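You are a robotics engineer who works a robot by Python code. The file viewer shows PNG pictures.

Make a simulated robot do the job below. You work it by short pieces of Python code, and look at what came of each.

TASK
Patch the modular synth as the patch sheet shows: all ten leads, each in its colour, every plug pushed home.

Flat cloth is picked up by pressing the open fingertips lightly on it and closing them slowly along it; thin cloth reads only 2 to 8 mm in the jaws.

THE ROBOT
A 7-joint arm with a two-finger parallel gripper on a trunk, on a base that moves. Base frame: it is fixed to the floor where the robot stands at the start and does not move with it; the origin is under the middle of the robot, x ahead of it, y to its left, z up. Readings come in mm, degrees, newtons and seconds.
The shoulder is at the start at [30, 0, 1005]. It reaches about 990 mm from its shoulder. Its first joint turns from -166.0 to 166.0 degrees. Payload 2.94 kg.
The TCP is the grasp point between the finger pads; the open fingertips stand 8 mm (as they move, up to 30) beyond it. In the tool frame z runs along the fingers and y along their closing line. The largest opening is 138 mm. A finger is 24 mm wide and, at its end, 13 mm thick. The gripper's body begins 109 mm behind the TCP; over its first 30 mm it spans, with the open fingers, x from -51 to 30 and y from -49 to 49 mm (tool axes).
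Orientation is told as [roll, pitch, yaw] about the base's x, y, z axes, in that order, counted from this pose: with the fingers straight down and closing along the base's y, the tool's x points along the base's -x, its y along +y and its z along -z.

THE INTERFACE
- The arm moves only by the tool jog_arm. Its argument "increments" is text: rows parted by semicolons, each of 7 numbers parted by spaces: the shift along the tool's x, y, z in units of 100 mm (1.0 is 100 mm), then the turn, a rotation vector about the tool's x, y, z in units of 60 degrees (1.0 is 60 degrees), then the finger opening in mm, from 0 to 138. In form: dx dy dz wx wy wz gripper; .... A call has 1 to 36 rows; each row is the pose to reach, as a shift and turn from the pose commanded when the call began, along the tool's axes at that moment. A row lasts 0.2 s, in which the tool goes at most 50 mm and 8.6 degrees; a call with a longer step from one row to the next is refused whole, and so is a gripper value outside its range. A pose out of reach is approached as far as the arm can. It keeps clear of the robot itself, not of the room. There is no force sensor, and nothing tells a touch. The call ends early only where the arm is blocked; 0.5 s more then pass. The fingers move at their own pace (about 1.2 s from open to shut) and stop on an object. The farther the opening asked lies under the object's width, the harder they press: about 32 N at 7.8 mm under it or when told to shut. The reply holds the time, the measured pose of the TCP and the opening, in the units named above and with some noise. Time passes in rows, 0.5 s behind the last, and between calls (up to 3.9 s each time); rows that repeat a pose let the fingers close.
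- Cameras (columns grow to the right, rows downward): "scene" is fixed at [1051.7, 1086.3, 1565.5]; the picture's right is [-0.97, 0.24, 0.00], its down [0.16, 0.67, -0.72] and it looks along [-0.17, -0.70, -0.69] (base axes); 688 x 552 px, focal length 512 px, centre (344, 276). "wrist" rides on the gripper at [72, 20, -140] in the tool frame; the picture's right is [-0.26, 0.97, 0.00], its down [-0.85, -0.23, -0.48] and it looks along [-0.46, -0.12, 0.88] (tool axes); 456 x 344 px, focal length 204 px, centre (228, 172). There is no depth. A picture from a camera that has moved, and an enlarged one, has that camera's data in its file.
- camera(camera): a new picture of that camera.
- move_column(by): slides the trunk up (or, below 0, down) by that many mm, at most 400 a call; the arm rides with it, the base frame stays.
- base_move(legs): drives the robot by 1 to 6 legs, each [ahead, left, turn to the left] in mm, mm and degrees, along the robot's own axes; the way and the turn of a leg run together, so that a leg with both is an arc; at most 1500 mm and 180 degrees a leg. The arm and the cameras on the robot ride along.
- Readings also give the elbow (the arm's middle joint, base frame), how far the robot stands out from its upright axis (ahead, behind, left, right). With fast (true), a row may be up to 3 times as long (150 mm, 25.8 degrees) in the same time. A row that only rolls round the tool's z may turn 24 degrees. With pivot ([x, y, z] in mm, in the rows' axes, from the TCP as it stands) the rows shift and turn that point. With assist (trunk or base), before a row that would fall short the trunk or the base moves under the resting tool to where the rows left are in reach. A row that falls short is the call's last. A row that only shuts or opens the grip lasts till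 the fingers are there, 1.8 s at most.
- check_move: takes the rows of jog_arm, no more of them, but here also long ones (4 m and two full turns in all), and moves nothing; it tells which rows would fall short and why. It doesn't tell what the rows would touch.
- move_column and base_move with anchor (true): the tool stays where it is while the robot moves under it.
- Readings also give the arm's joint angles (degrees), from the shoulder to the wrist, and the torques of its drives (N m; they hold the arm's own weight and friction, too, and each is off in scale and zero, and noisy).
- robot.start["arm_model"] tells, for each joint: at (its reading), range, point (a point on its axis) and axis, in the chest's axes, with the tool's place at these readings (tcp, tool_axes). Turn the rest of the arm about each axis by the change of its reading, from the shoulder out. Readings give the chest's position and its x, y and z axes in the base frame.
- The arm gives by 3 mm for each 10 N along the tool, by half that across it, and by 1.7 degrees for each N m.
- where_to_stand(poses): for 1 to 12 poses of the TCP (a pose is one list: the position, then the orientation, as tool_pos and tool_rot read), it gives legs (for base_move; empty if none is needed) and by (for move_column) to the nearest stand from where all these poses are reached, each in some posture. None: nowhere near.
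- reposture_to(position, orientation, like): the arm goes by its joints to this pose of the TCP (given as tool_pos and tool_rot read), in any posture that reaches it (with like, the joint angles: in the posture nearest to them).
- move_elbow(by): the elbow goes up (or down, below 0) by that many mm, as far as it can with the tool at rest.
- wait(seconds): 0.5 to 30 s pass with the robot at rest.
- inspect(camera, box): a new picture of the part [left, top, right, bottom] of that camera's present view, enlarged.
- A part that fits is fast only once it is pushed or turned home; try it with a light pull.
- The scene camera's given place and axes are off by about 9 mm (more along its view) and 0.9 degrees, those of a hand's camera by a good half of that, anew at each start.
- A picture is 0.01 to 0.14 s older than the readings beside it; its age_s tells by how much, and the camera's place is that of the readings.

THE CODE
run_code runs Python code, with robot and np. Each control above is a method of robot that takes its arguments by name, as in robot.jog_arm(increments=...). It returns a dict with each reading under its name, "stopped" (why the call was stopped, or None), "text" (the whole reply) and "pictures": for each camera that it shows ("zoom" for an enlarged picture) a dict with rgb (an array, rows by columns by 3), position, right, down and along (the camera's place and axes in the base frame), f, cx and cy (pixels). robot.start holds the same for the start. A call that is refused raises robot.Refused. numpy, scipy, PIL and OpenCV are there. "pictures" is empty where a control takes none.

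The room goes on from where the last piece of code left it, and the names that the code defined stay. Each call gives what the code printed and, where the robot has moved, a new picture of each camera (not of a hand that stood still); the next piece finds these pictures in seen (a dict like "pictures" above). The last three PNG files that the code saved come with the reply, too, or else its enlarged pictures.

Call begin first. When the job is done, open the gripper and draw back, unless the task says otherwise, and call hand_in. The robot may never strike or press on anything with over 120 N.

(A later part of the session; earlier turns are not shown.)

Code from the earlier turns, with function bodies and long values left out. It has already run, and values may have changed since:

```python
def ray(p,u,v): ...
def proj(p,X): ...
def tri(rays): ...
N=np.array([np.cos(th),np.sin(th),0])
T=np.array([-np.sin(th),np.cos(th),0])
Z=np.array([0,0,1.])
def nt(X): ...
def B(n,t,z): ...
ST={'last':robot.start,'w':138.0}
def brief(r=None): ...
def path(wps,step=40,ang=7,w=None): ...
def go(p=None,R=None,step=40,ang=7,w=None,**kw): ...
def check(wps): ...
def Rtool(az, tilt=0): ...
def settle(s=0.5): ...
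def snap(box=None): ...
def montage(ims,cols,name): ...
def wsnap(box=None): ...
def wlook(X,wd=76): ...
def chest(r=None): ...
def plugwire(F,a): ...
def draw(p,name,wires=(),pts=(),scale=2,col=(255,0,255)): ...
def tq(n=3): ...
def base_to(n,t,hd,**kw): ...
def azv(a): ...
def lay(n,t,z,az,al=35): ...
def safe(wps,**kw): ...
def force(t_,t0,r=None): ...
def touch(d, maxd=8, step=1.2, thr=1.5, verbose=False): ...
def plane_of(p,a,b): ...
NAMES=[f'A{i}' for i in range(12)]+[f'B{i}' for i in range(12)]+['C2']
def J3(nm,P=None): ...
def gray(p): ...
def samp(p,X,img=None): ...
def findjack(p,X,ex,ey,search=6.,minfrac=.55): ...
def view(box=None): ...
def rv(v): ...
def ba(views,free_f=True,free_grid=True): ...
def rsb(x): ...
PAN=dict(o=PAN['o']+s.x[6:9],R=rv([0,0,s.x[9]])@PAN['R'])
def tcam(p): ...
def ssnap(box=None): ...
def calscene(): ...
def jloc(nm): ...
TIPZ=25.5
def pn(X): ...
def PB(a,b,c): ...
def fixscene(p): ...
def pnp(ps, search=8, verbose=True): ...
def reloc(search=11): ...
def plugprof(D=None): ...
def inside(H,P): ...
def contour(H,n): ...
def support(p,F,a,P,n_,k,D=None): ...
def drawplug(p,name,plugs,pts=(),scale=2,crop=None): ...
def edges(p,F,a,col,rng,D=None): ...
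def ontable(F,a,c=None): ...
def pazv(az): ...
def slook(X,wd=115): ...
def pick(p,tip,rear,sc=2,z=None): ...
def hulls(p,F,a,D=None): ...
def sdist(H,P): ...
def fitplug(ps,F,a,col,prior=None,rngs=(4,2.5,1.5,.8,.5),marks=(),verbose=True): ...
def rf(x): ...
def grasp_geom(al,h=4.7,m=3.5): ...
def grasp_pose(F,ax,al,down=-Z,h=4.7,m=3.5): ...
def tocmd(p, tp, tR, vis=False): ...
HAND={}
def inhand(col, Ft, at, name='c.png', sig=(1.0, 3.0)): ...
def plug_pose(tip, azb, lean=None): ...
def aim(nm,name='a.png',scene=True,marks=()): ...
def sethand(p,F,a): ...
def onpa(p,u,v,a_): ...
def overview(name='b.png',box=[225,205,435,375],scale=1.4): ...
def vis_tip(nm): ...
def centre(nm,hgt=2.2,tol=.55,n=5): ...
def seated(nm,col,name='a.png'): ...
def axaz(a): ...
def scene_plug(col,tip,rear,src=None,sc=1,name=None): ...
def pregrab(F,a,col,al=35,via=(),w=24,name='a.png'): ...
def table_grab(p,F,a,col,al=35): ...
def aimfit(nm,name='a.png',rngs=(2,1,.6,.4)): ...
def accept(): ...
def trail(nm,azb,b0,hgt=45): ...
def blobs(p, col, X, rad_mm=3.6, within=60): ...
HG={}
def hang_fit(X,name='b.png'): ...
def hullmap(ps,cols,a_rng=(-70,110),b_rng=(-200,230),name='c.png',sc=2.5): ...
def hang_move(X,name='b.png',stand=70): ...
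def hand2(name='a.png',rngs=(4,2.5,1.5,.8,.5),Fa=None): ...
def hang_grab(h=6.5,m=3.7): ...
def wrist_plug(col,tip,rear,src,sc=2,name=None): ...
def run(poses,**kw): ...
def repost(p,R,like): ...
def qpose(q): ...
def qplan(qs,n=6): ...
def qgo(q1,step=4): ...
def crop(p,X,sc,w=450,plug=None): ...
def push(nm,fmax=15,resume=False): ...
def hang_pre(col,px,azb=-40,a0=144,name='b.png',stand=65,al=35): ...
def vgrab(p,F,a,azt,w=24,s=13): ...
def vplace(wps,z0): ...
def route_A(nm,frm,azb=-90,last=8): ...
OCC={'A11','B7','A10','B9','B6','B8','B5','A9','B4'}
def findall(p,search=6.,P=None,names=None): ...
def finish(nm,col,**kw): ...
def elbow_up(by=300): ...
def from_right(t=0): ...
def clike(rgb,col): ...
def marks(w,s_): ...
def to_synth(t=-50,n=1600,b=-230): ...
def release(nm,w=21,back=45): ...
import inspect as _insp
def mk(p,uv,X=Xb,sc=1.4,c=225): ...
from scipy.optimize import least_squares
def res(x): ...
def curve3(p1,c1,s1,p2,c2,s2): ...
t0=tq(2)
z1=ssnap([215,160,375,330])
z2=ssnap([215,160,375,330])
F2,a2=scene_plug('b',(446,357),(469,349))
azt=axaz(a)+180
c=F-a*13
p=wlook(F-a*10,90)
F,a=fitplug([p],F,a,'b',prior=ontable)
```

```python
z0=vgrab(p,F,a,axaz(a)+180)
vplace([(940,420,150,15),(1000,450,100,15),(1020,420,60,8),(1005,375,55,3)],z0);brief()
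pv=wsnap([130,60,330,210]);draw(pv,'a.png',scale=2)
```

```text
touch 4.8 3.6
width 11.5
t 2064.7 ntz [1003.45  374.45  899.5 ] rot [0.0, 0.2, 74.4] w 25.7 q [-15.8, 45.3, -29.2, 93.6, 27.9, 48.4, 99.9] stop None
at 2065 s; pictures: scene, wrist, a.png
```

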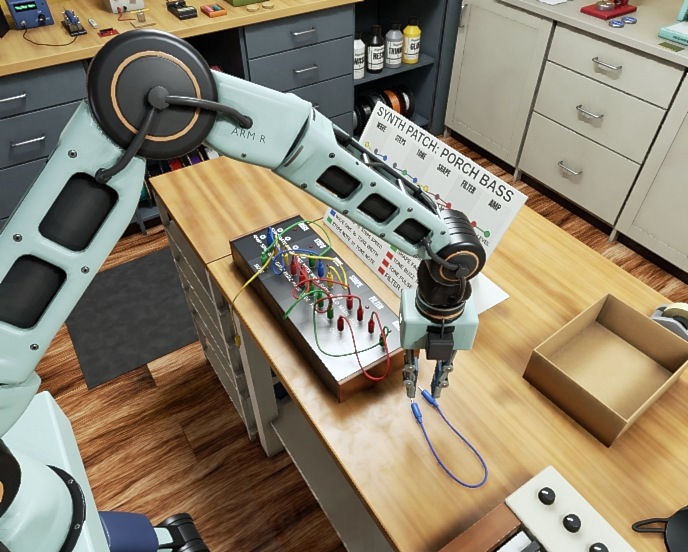

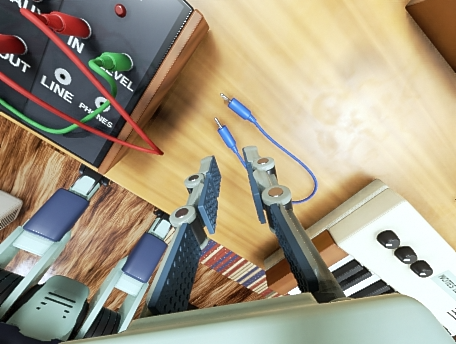

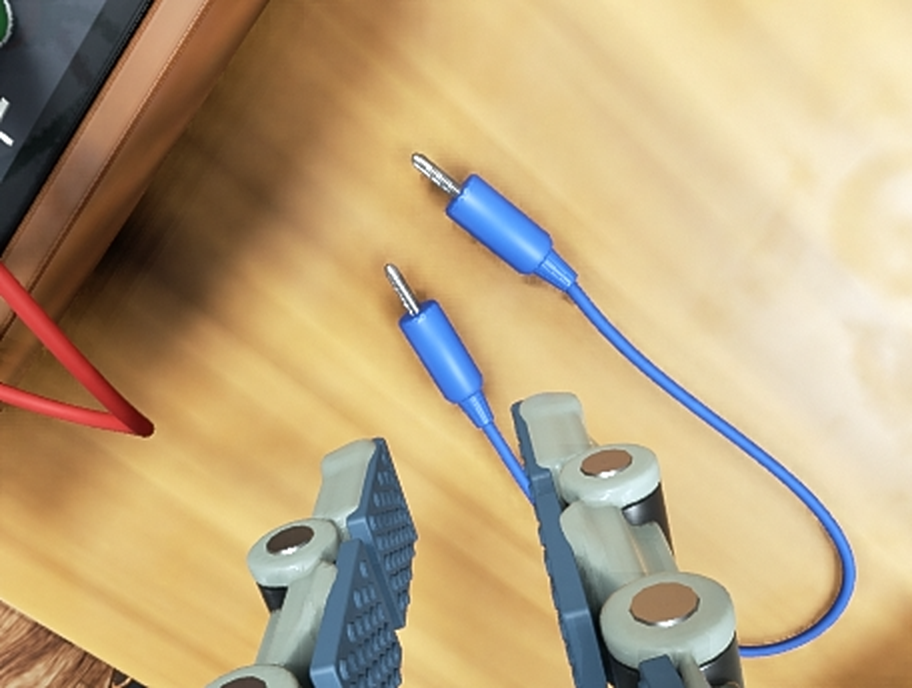

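```python
F2,a2=wrist_plug('b',(415,156),(571,285),pv)
F,a=wrist_plug('b',(390,266),(484,424),pv,name='c.png')
lat=np.cross(Z,a)
print([round(((F2-a2*s)-F)@lat,1) for s in (0,13,26,36)],[round(((F2-a2*s)-F)@a,1) for s in (0,13,26,36)])
gp,gR=grasp_pose(F,a*[1,1,0],35)
for nm_,v in dict(bodyfront=[-51,0,-109],bodyL=[-51,49,-109],bodyR=[-51,-49,-109],back=[-51,0,-180]).items(): print(nm_,nt(gp+gR@v))
print(check([(ST['p']+Z*40,ST['R']),(gp+Z*90,gR),(gp,gR)]))
```

```text
fit F [-45.52 276.78 -51.45] a [  3.2 -99.9   0. ] edges [73] med 0.39
az -88.6 [970.81 346.75 806.6 ]
fit F [-16.17 287.22 -51.45] a [-33.7 -94.2   0. ] edges [71] med 0.33
az -110.1 [1000.24  356.96  806.6 ]
[np.float64(-24.1), np.float64(-28.9), np.float64(-33.7), np.float64(-37.3)] [np.float64(19.7), np.float64(7.6), np.float64(-4.5), np.float64(-13.8)]
bodyfront [1052.32  497.79  846.61]
bodyL [1006.31  514.65  846.61]
bodyR [1098.33  480.94  846.61]
back [1072.33  552.4   887.33]
every row is in reach
at 2065 s; pictures: scene, wrist, c.png
```

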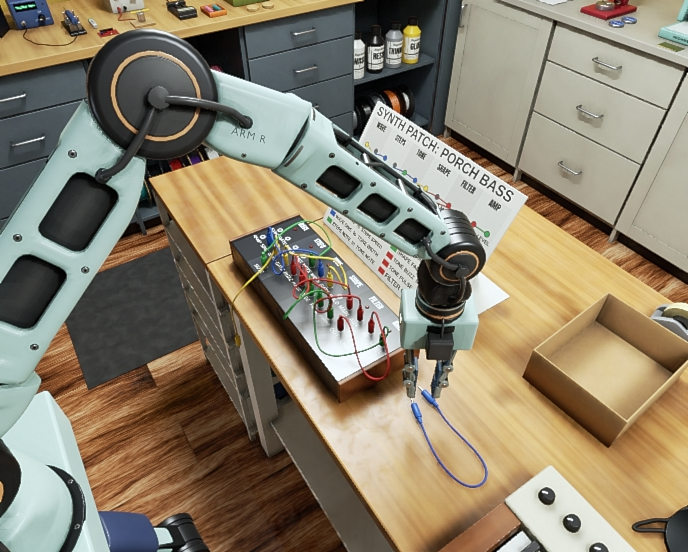

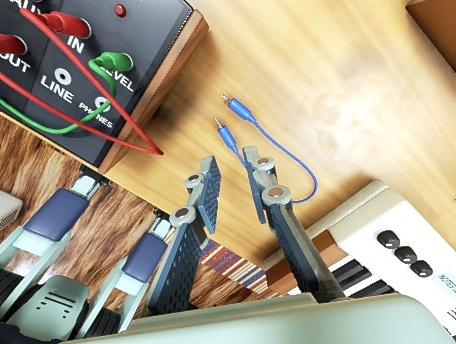

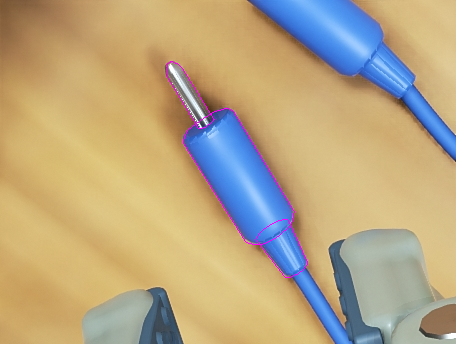

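```python
elbow_up();G=pregrab(F,a,'b',via=[(ST['p']+Z*40,None)]);print(nt(ST['last']['elbow']))
```

```text
elbow [1269.56  285.94 1384.9 ] [-12.3, 44.1, -24.1, 93.6, 23.1, 47.2, 103.3]
t 2070.2 ntz [1012.29  386.29  859.9 ] rot [0.1, 55.0, 89.5] w 23.3 q [34.5, 58.9, 5.3, 92.6, 59.1, 61.5, 33.2] stop None
fit F [-15.19 286.98 -51.45] a [-32.9 -94.4   0. ] edges [74] med 0.53
[1267.39  510.4  1307.9 ]
at 2070 s; pictures: scene, wrist, a.png
```

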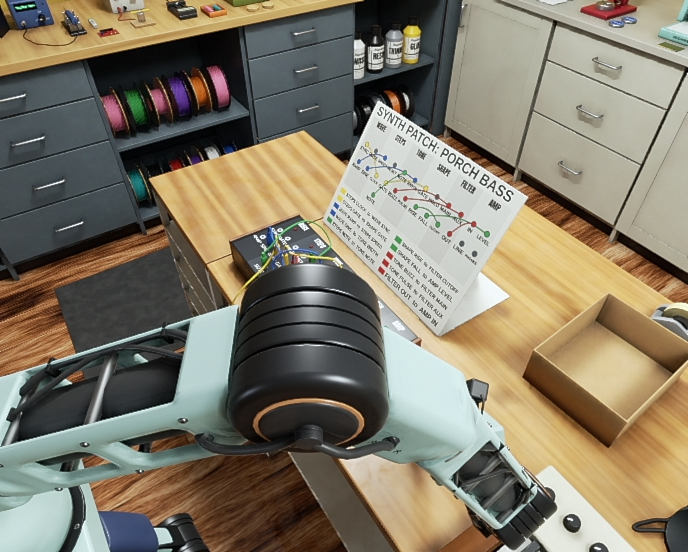

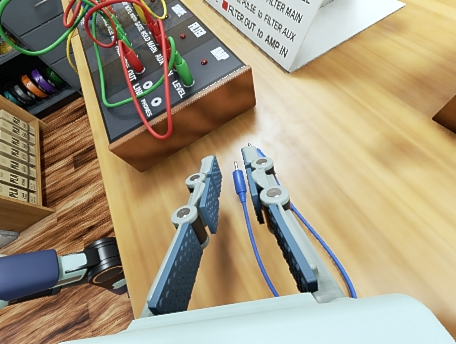

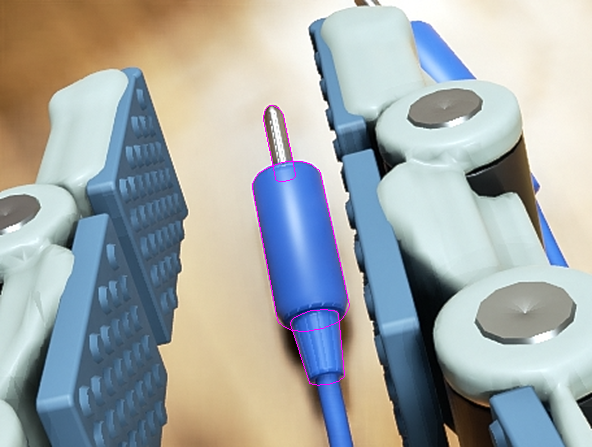

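```python
table_grab(*G,'b');brief()
p=snap([195,135,271,192]);drawplug(tcam(p),'a.png',[(HAND['F'],HAND['a'])],scale=1.5)
p0=ST['p'].copy()
safe([(p0+Z*120+T*25,None),(p0+Z*350+T*25+N*20,Rtool(100,-25))],step=20,ang=5);settle();brief();elbow_up()
```

```text
touch after 4.8 2.5
width 11.5
in hand F [ 0.65  0.18 37.58] alpha 34.9 ay -0.4 nominal [ 0.96  0.45 37.92]
t 2079.4 ntz [1010.96  386.44  856.8 ] rot [-0.7, 55.2, 89.2] w 11.5 q [34.4, 59.6, 5.3, 91.7, 58.5, 61.8, 33.8] stop None
t 2084.9 ntz [1031.82  410.16 1208.4 ] rot [0.2, 25.0, 119.1] w 11.5 q [19.8, 29.9, -0.9, 64.1, 22.3, 98.6, 60.4] stop None
elbow [1343.26  401.3  1445.6 ] [19.8, 29.9, -0.9, 64.1, 22.3, 98.6, 60.4]
at 2087 s; pictures: scene, wrist, a.png
```

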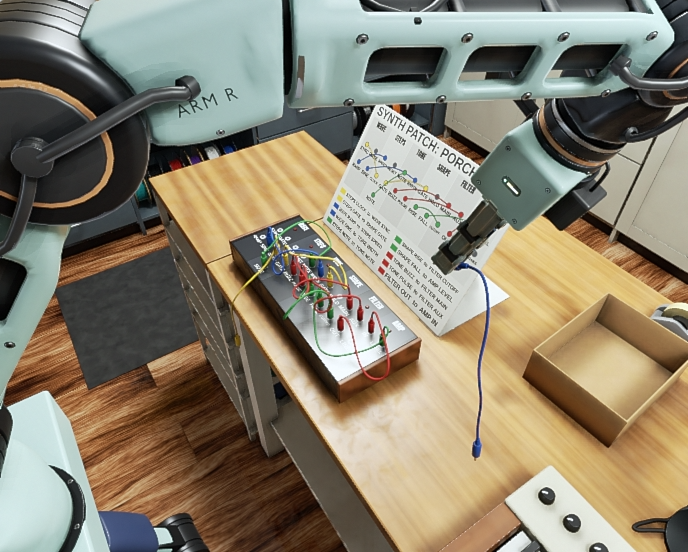

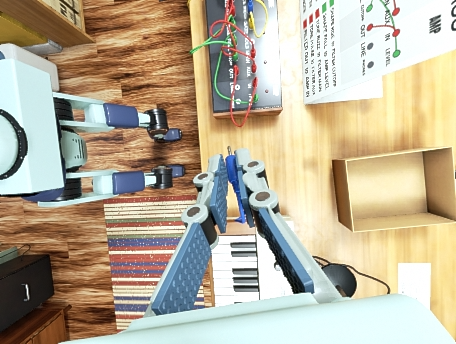

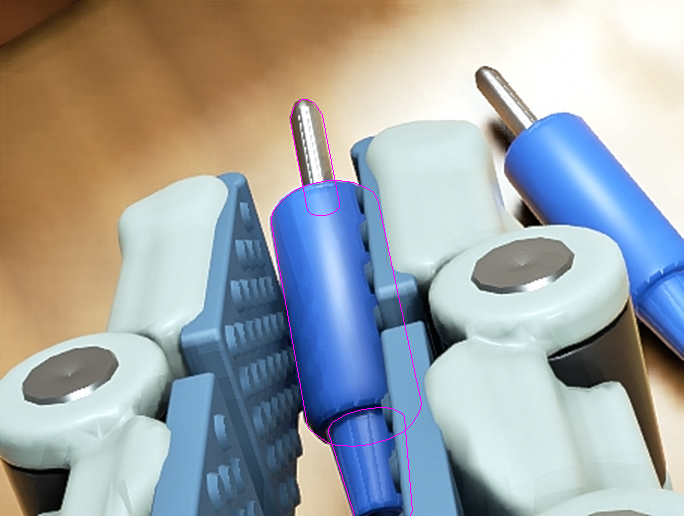

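```python
from_right(t=-40);elbow_up()
safe([(PB(200,-220,350),None),plug_pose(PB(200,-215,275),268)],step=20,ang=5);settle(1.5);brief()
```

```text
base [1661.1   329.03    0.  ] -180.1 None [490.0, 283.0, 283.0, 283.0] chest [1455.6, 860.1, 1150.0]
base [1655.82  -42.73    0.  ] -179.8 None [490.0, 283.0, 283.0, 283.0] chest [1578.4, 511.3, 1149.9]
base [1616.95  -39.      0.  ] -179.70000000000002 None [496.0, 283.0, 283.0, 283.0] chest [1539.4, 500.9, 1149.0]
pnp n 6 shift [-1.09  0.36 -0.13] turn [-0.06 -0.01 -0.03] med res 0.47
panel [1015.16   69.16  858.19] -0.4211731022582892
t 2108.6 ntz [1169.19  -49.36 1203.1 ] rot [0.2, -14.8, 119.3] w 11.5 q [-4.3, 4.9, 6.7, 97.0, -15.7, 78.7, 94.4] stop None
elbow [1524.57  -46.65 1506.2 ] [-4.3, 4.9, 6.7, 97.0, -15.7, 78.7, 94.4]
t 2116.4 ntz [1213.45 -166.62 1179.4 ] rot [0.5, -34.8, 106.9] w 11.5 q [-23.4, 16.6, 16.1, 93.4, -29.8, 95.3, 136.3] stop None
at 2116 s; pictures: scene, wrist
```

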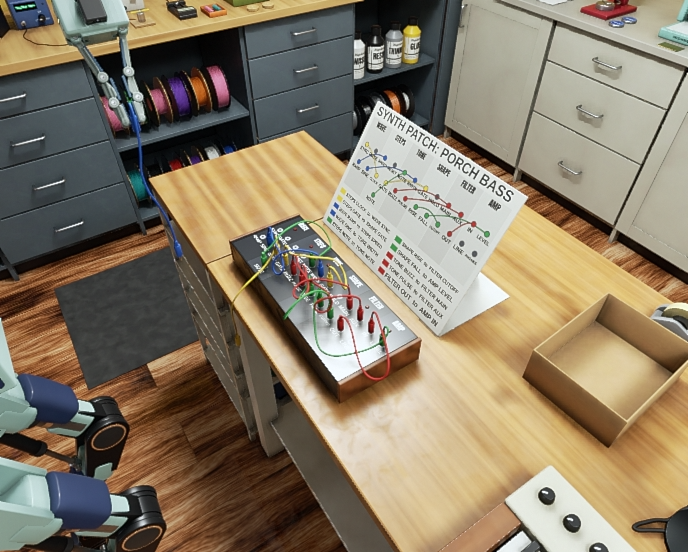

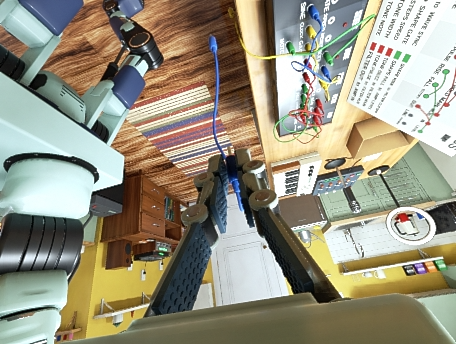

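```python
azb=268
safe([plug_pose(PB(190,-215,70),azb),plug_pose(PB(70,-197,60),azb),plug_pose(J3('B0')+Z*45-T*4,azb),plug_pose(J3('B0')+Z*20-T*2,azb)],step=15)
go(*plug_pose(J3('B0')+Z*8,azb),step=6);settle(1);brief();aimfit('B0');z=ssnap([180,170,340,370]);draw(z,'b.png',pts=[J3('B0')],scale=1.3)
```

```text
t 2125.8 ntz [1035.33 -138.35  911.  ] rot [0.5, -34.8, 106.9] w 11.5 q [-19.1, 56.1, 8.6, 72.3, -39.3, 74.5, 136.3] stop None
pnp n 6 shift [-0.41  0.23 -0.58] turn [-0.07  0.03  0.29] med res 0.22
by hand model: tip [0.31 0.61 7.23] axis [ -0.03  -0.21 -57.3 ]
fit F [  21.44 -186.3    21.18] a [   2.    -0.4 -100. ] edges [16, 65] med 0.8
tip [0.72 0.64 7.39]
at 2126 s; pictures: scene, wrist, a.png, b.png
```

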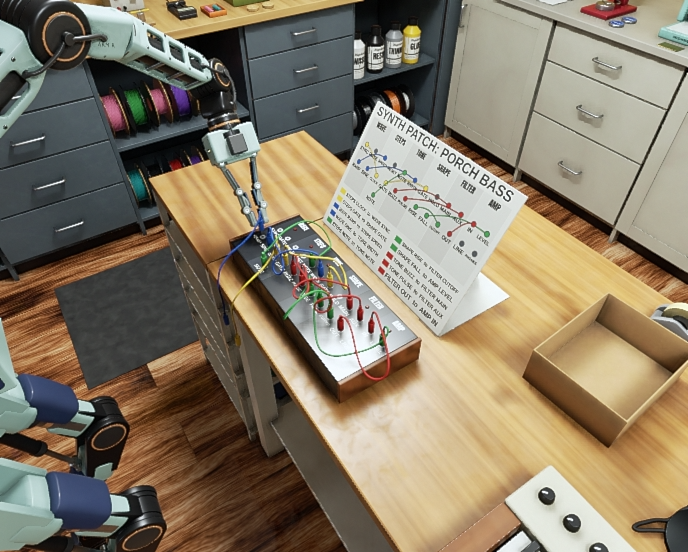

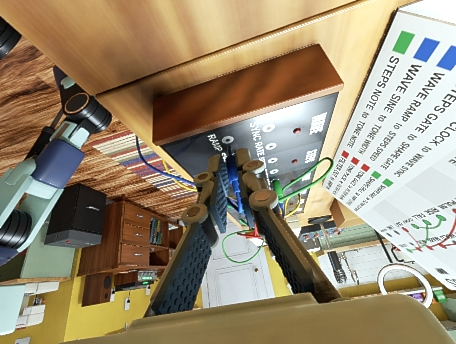

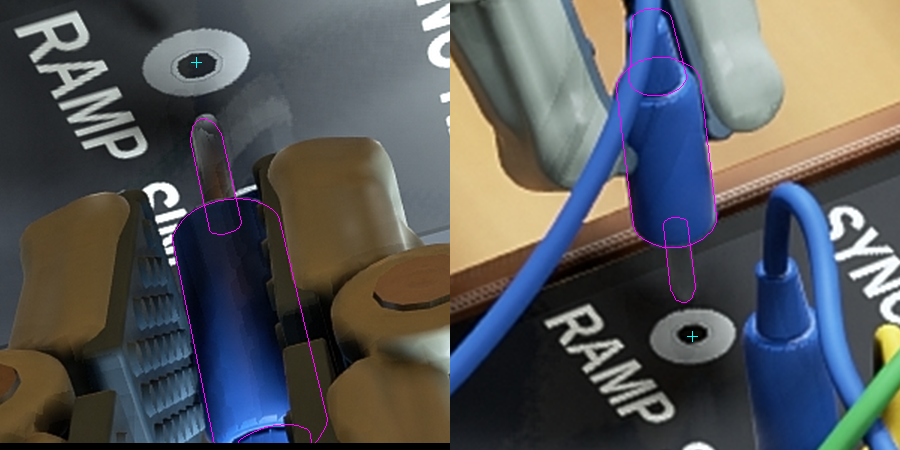

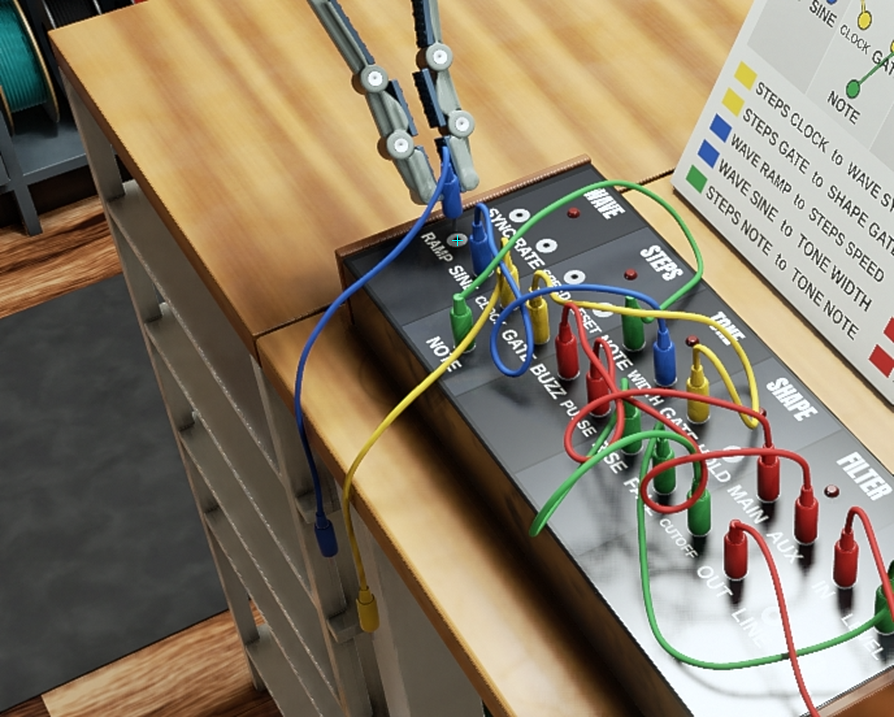

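```python
accept();finish('B0','b');z=ssnap([180,170,340,370]);draw(z,'b.png',pts=[J3('B0')],scale=1.3)
```

```text
hand [ 0.52  0.07 37.49] 34.9
centre [0.72 0.57 7.48]
centre [-0.85  0.29  2.98]
centre [ 0.46 -0.48  1.88]
centre [ 0.44 -0.32  2.78]
N/depth 1/-2.5 2/-3.2 4/-4.8 3/-7.4 5/-8.8 7/-9.0 9/-9.8 7/-11.6 9/-14.1 11/-13.5 14/-13.6 tip [  0.32  -0.14 -13.56] f [ 0.69  0.43 14.49]
pull 2.6 N, tip [  0.23   0.72 -14.12]
pressed again 12.7 [  0.28   0.27 -13.79]
B0 seat [-0.37 -0.15  0.03] [ -1.26  -2.92 -57.21]
at 2161 s; pictures: scene, wrist, a.png, b.png
```

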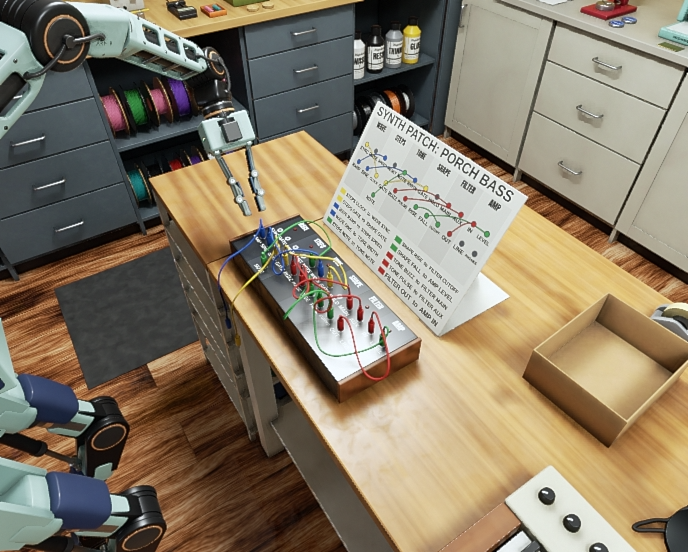

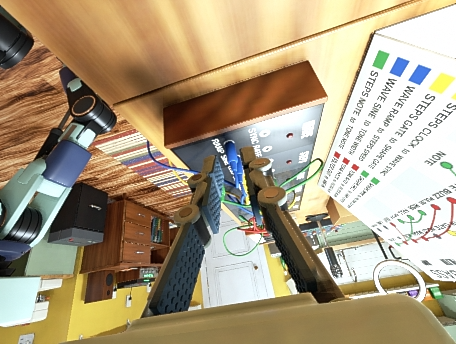

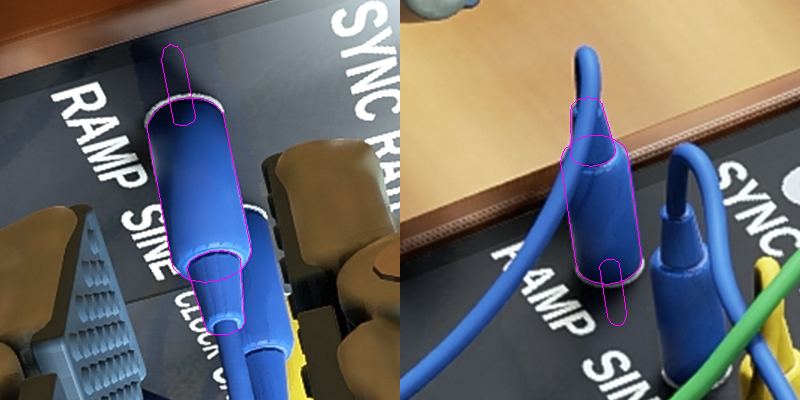

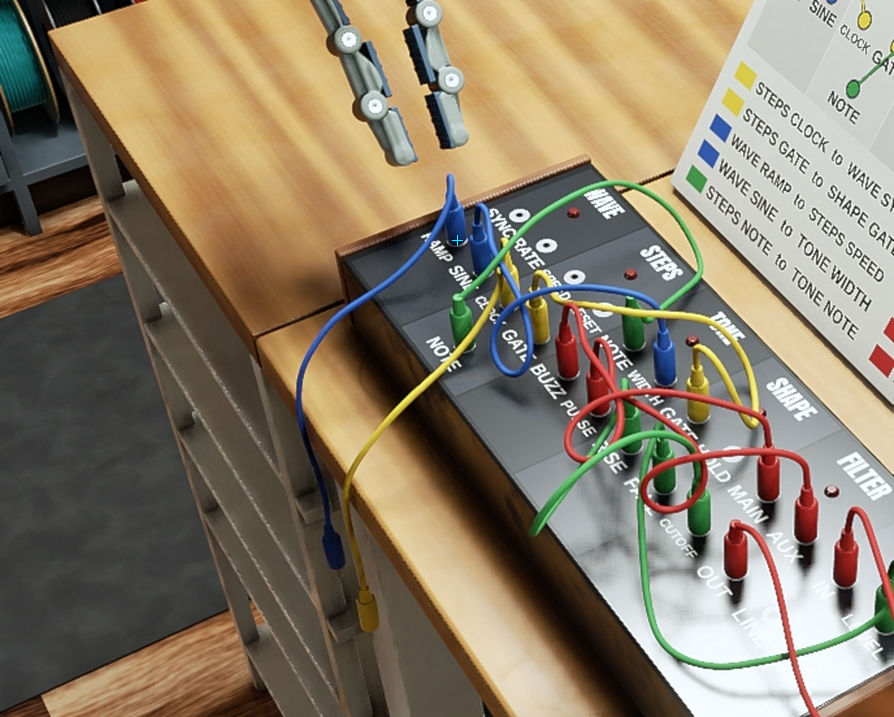

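```python
safe([(ST['p']+Z*40,None),(PB(205,-200,110),Rtool(100,35))],step=25,w=40);settle()
base_to(1625,30,180,anchor=True);reloc();elbow_up();pw0=wsnap([190,0,290,75])
sf=ssnap([195,285,275,365])
montage([draw(pw0,None,scale=1.5),draw(sf,None,scale=1)],2,'a.png')
```

```text
base [1626.09   28.49    0.  ] -179.9 None [450.0, 283.0, 370.0, 283.0] chest [1524.6, 570.0, 1149.4]
pnp n 2 shift [ 0.97  0.26 -0.27] turn [ 0.01 -0.    0.06] med res 0.03
panel [1014.38   69.12  858.45] -0.4802158724527806
elbow [1405.75  -87.19 1433.7 ] [-29.2, 32.8, 15.6, 107.7, -39.8, 68.8, 148.7]
at 2168 s; pictures: scene, wrist, a.png
```

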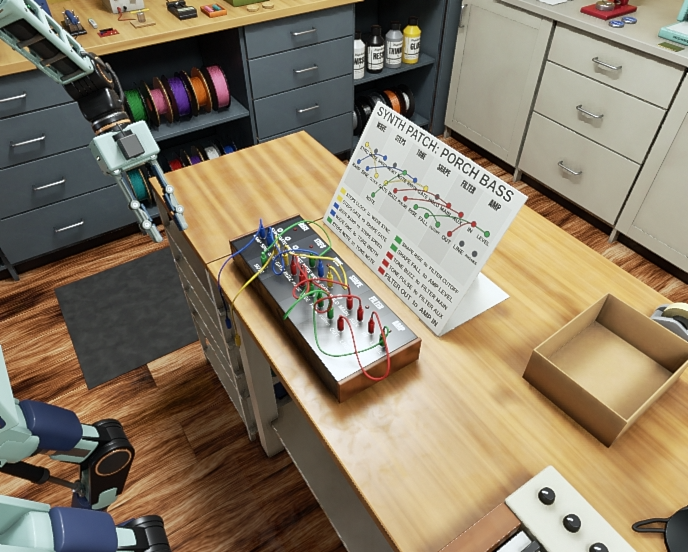

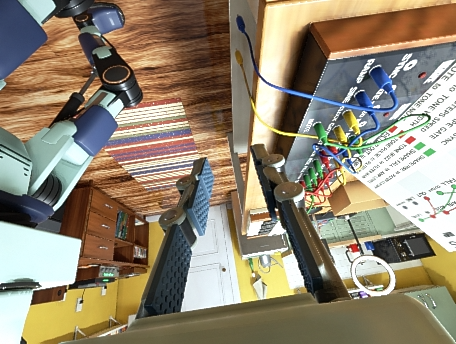

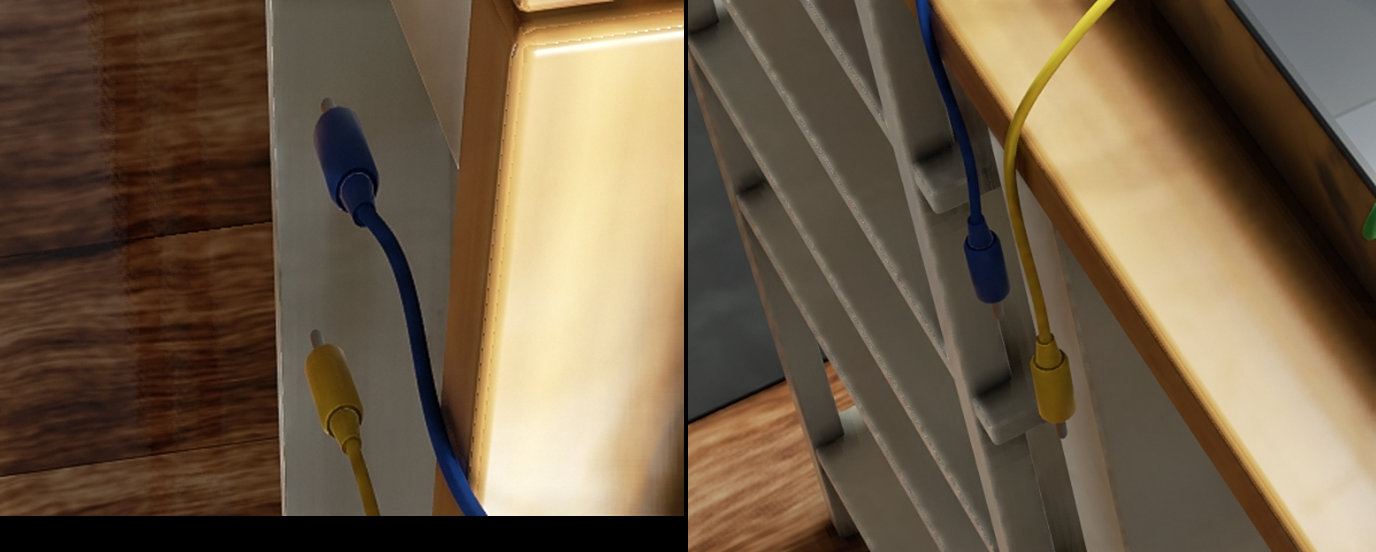

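```python
Xb,e=tri([ray(pw0,345/1.5,150/1.5),ray(sf,987-688,268)]);print('blue',pn(Xb),e)
azb=-28;HG.update(col='b',azb=azb,al=35)
gp,gR=grasp_pose(Xb-Z*13,-Z,35,down=-pazv(azb),h=6);pre=gp+pazv(azb)*60
w=[(PB(225,pn(pre)[1],-10),Rtool(115,35)),(pre,gR)];t_=check(w+[(gp,gR)]);print(pn(pre),t_)
print([pn(gp+gR@np.array(v)).round() for v in ([-12,26,TIPZ],[12,26,TIPZ],[-12,-26,TIPZ],[-12,40,-20],[-12,-40,-20])])
if 'every' in t_:
    run(path(w,step=25,w=40));settle(1);brief();hang_fit(Xb,'b.png')
```

```text
blue [ 142.64 -162.54 -183.06] [0.0, 0.0]
[ 211.69 -198.74 -164.44] every row is in reach
[array([ 125., -182., -178.]), array([ 142., -191., -192.]), array([ 149., -136., -178.]), array([ 141., -207., -141.]), array([ 179., -136., -141.])]
t 2172.2 ntz [1224.38 -130.18  693.  ] rot [-0.1, -35.1, 170.8] w 39.5 q [-94.2, 87.1, -46.4, 122.0, -54.4, -17.8, 164.0] stop None
tri [ 142.9  -159.67 -181.11] [0.6, 0.6]
fit F [ 144.02 -161.77 -193.54] a [  2.9  -6.1 -99.8] edges [73, 58] med 0.82
at 2172 s; pictures: scene, wrist, b.png
```

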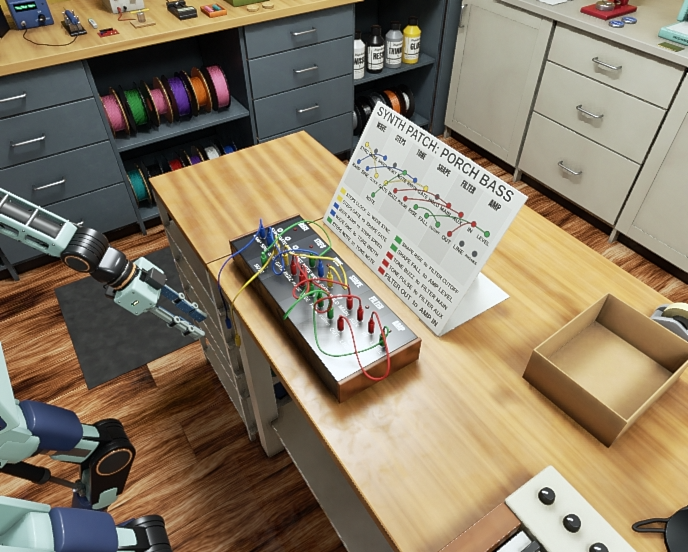

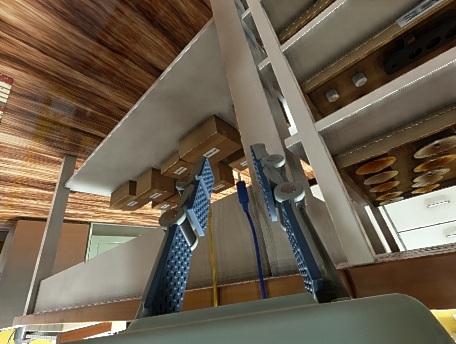

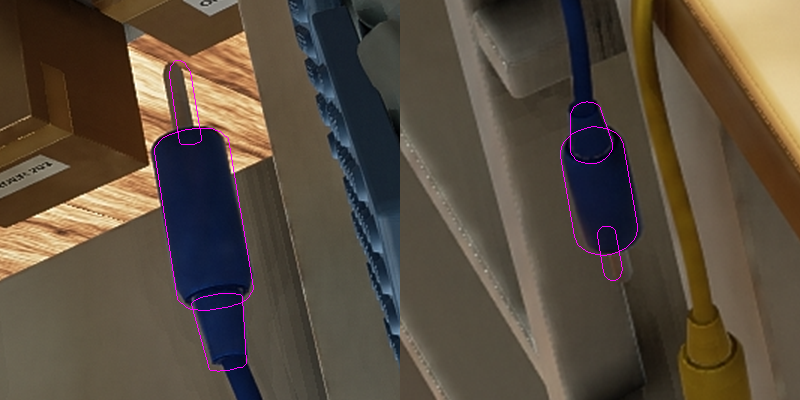

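```python
pz=HG['pz'];ps_=slook(Xb);C=HG['F']-10*HG['a']
def markfit(obs,F0,sig=.06):
    def res(x):
        a=np.r_[x[3:5],-1];a/=np.linalg.norm(a);F=x[:3]
        return np.r_[np.concatenate([np.r_[proj(p,F+a*13.8)-u,proj(p,F-a*36)-v] for p,u,v in obs]),x[3:5]/sig]
    o=least_squares(res,np.r_[F0,0,0]);a=np.r_[o.x[3:5],-1];a/=np.linalg.norm(a);print(pn(o.x[:3]),a@PAN['R']*57.3,o.fun.round(1));return o.x[:3],a
Fb,ab=markfit([(pz,mk(pz,(175,62),C,1.5,200),mk(pz,(233,363),C,1.5,200)),(ps_,mk(ps_,(218,282),C,2,200),mk(ps_,(184,109),C,2,200))],HG['F'])
montage([drawplug(pz,None,[(Fb,ab)],scale=1.5,crop=(C,400,400)),drawplug(ps_,None,[(Fb,ab)],scale=2,crop=(C,400,400))],2,'b.png')
```

```text
[ 143.6  -161.39 -193.77] [  1.39  -1.26 -57.27] [-0.4  0.4  0.1 -0.5 -0.1 -1.   0.1  0.4  0.5 -0.2]
at 2172 s; pictures: b.png
```

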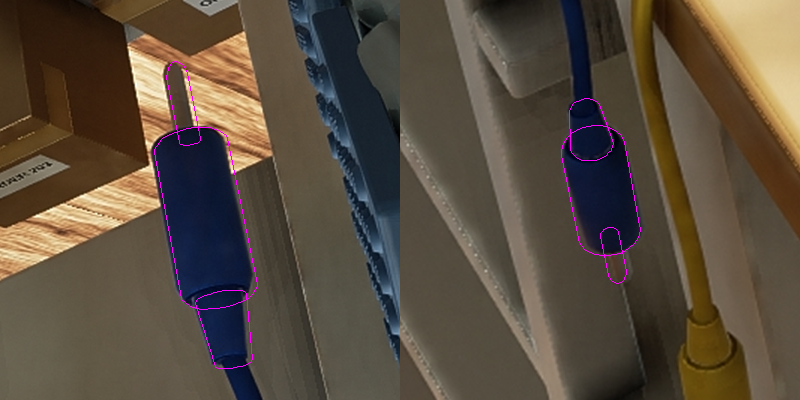

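```python
HG.update(F=Fb,a=ab);hang_grab()
bh=pn(ST['p']+ST['R']@HAND['F']);print(bh)
safe([plug_pose(PB(185,bh[1]-20,bh[2]+10),azb),plug_pose(PB(195,-195,-110),-45),plug_pose(PB(195,-200,-50),-60)],step=12,ang=4);settle();brief()
p=snap([195,135,271,192]);drawplug(tcam(p),'a.png',[(HAND['F'],HAND['a'])],scale=1.5)
```

```text
in tool [ 4.62  0.43 35.28] 35.1 want [ 3.94  0.45 36.08]
width 11.9
[ 144.56 -163.01 -192.15]
t 2182.8 ntz [1216.28 -146.84  852.6 ] rot [-0.3, -35.3, 139.3] w 11.5 q [-61.3, 45.5, -18.7, 114.3, -34.1, 38.2, 137.1] stop None
at 2183 s; pictures: scene, wrist, a.png
```

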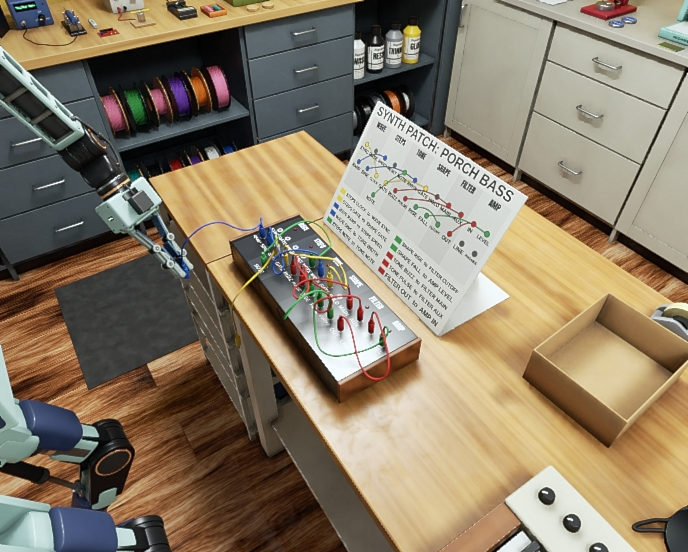

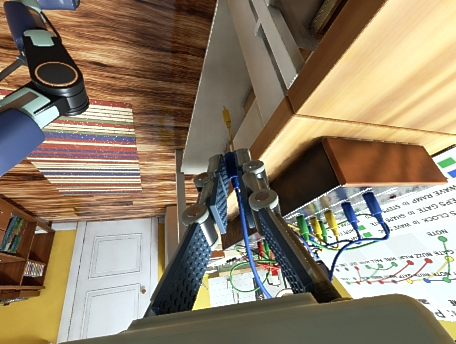

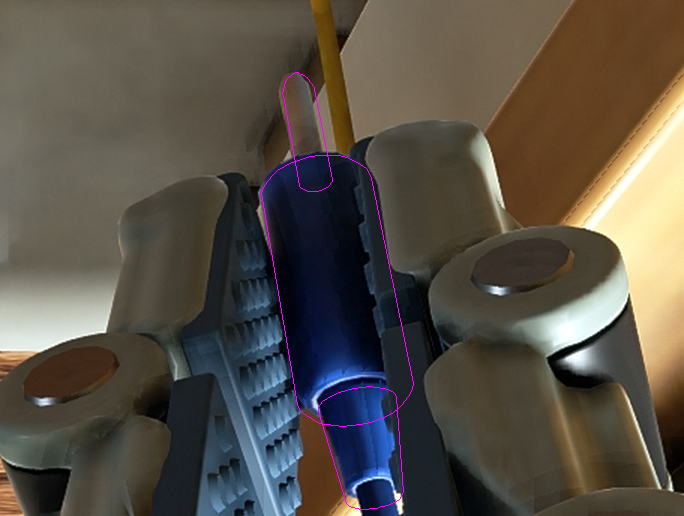

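```python
safe([plug_pose(PB(170,-215,20),-75),plug_pose(PB(130,-230,55),-85)],step=15,ang=4)
base_to(1580,-70,180,anchor=True);elbow_up()
safe([plug_pose(PB(100,-240,70),-85),plug_pose(PB(20,-250,105),-90),plug_pose(PB(-28,-205,130),-90),plug_pose(PB(-25,-165,125),-90)],step=15,ang=4);settle(1);reloc();brief()
z1=overview('a.png',[205,150,365,320],1.5);z2=wsnap([140,20,330,200]);draw(z2,'b.png',pts=[J3(n) for n in NAMES],scale=2)
```

```text
base [1578.39  -67.51    0.  ] -180.1 None [481.0, 283.0, 324.0, 283.0] chest [1513.2, 461.8, 1149.1]
elbow [1371.87 -211.7  1430.9 ] [-40.5, 33.9, -8.6, 107.4, -29.8, 60.7, 138.0]
pnp n 5 shift [-0.75 -0.87  1.03] turn [0.02 0.01 1.09] med res 0.79
panel [1018.16   69.43  857.43] -1.5662287364255876
t 2196.0 ntz [ 986.74 -112.86 1027.7 ] rot [-0.2, -34.9, 109.1] w 11.5 q [-25.5, 44.3, -9.9, 74.1, -27.0, 75.6, 118.0] stop None
at 2196 s; pictures: scene, wrist, a.png, b.png
```

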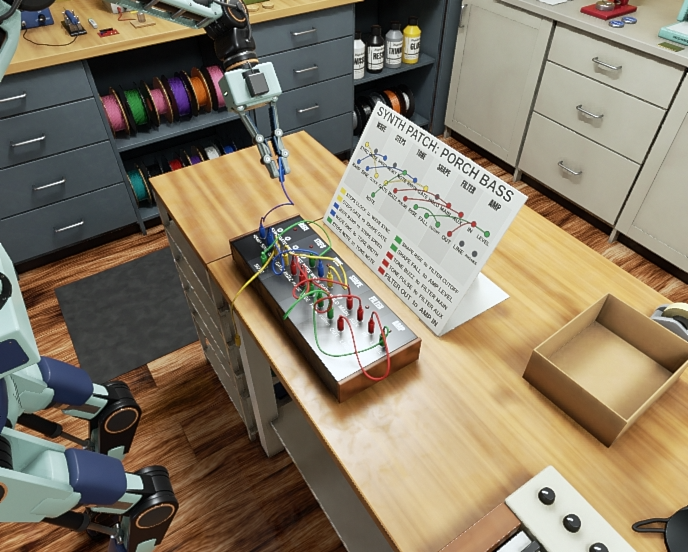

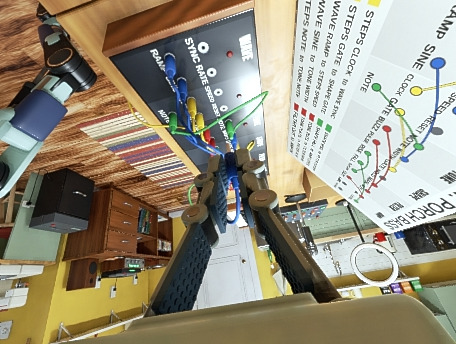

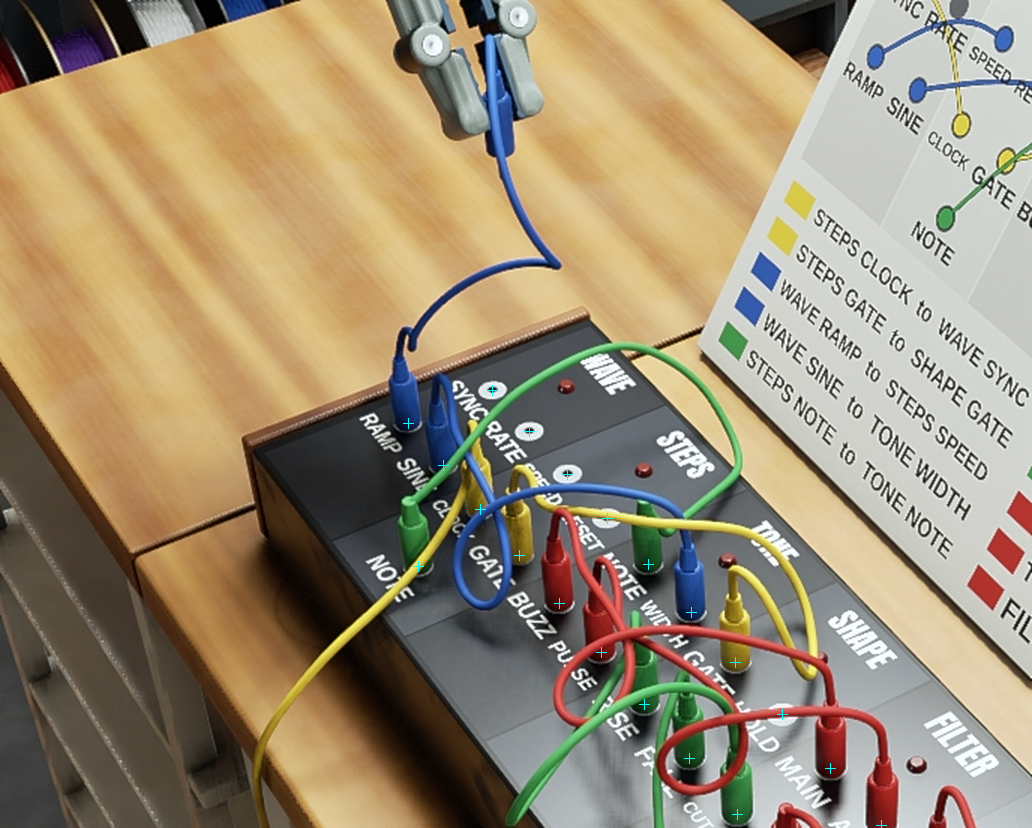

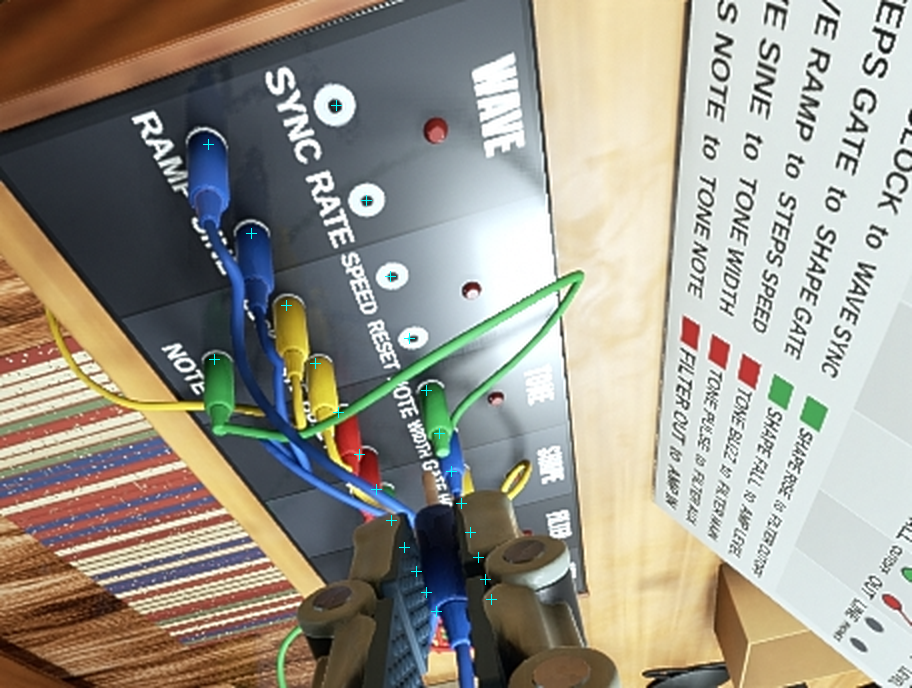

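```python
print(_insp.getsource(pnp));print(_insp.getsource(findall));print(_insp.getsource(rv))
OCC|={'A7','B10','B11'}
piv=J3('A1');yaw=np.degrees(np.arctan2(PAN['R'][:,0]@T,PAN['R'][:,0]@N))
from scipy.spatial.transform import Rotation as _Ro
Ri=_Ro.from_rotvec([0,0,np.radians(-.45-yaw)]).as_matrix();PAN['o']=piv+Ri@(PAN['o']-piv);PAN['R']=Ri@PAN['R']
print(nt(PAN['o']),np.degrees(np.arctan2(PAN['R'][:,0]@T,PAN['R'][:,0]@N)))
reloc(5)
z1=overview('a.png',[205,150,365,320],1.5);z2=wsnap([140,20,330,200]);draw(z2,'b.png',pts=[J3(n) for n in NAMES],scale=2)
curve3(z2,[(310,433),(360,402),(420,363),(480,326),(540,292),(578,275)],2,z1,[(415,500),(455,462),(500,405),(550,368),(610,346),(660,352),(710,400),(738,455)],1.5)
```

```text
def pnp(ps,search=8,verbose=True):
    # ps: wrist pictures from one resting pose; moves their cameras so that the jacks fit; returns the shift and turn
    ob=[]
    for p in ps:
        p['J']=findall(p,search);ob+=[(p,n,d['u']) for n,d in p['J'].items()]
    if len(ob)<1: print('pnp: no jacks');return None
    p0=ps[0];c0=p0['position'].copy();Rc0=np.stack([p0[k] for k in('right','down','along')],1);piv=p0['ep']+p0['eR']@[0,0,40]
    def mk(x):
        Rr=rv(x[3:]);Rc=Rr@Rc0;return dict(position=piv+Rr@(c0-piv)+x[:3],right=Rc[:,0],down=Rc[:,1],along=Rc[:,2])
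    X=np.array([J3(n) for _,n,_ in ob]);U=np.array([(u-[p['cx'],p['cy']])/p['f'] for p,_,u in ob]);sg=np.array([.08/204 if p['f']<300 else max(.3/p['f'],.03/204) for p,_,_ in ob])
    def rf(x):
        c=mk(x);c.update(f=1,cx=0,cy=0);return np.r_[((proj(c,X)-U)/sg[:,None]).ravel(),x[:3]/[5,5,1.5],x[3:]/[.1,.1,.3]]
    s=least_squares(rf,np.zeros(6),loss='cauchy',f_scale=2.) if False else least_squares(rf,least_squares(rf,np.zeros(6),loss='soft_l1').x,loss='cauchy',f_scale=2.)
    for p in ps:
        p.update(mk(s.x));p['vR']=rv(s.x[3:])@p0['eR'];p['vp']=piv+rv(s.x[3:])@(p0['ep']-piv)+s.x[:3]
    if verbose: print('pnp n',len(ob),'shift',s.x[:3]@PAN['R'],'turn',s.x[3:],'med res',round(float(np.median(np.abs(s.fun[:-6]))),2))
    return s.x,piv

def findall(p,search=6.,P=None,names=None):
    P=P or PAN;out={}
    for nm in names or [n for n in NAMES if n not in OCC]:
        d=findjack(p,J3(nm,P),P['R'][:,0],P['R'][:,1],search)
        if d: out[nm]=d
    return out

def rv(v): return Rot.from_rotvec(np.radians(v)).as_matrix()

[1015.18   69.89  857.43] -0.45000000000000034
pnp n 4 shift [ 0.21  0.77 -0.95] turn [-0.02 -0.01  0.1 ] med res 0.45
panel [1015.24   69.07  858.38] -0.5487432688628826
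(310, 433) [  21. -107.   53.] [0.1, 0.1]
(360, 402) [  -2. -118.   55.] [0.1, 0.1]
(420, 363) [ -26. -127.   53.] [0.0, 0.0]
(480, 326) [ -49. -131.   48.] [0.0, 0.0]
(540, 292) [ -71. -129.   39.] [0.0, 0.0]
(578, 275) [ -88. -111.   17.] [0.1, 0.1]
at 2197 s; pictures: scene, wrist, a.png, b.png
```

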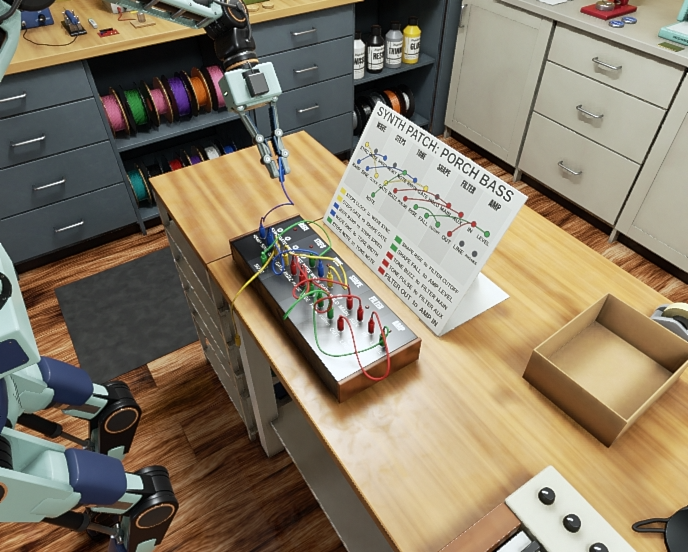

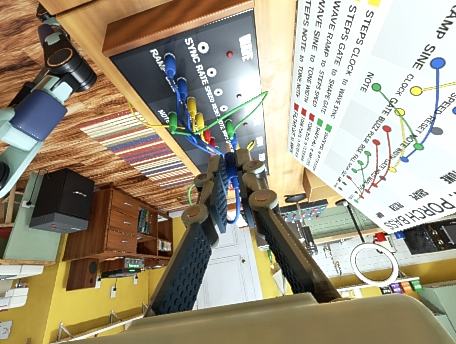

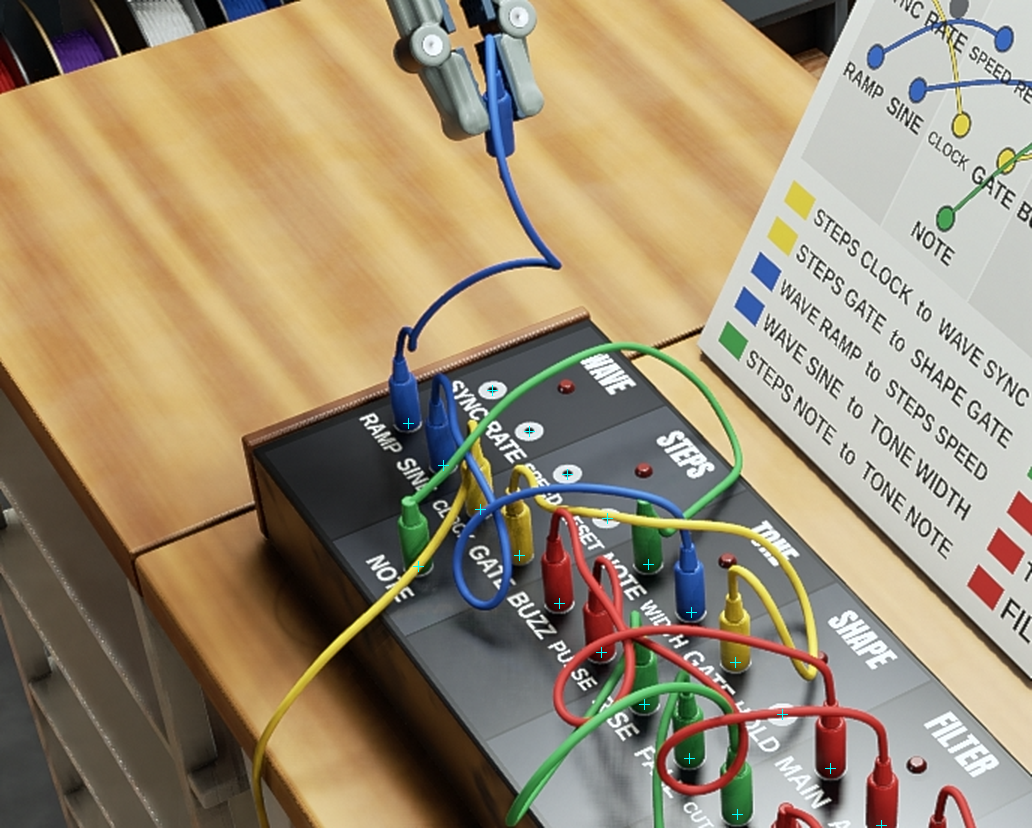

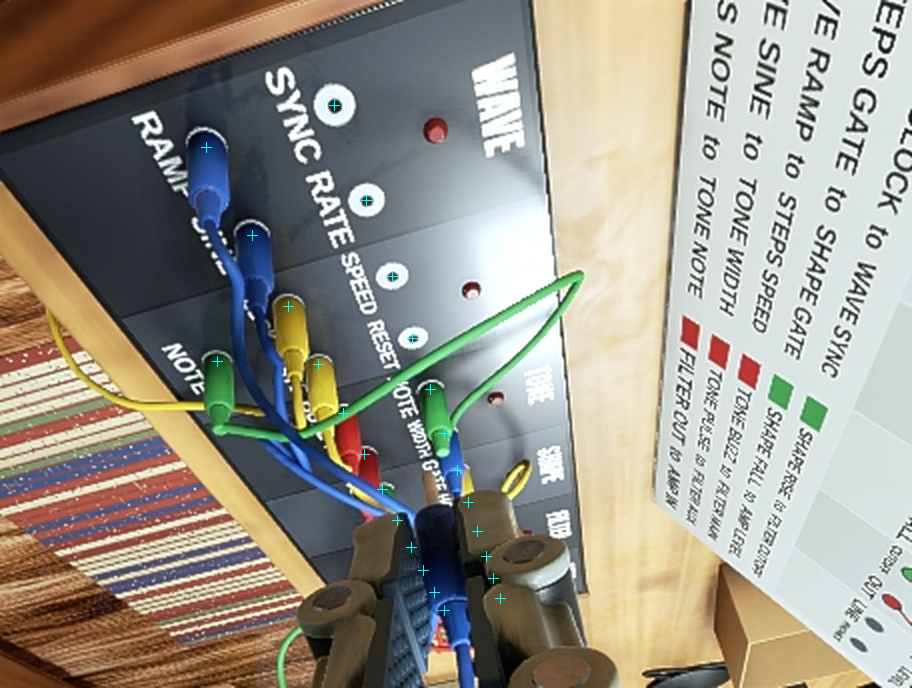

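```python
safe([plug_pose(PB(-26,-157,70),-90)],step=10);settle();z1=ssnap([205,170,365,320]);w1=wsnap()
safe([plug_pose(PB(-24,-157,14),-90)],step=8);settle(1);z2=ssnap([205,170,365,320]);montage([z1,z2],2,'a.png');w2=wsnap([140,80,330,230]);draw(w2,'b.png',pts=[J3(n) for n in NAMES],scale=2)
```

```text
at 2202 s; pictures: scene, wrist, a.png, b.png
```

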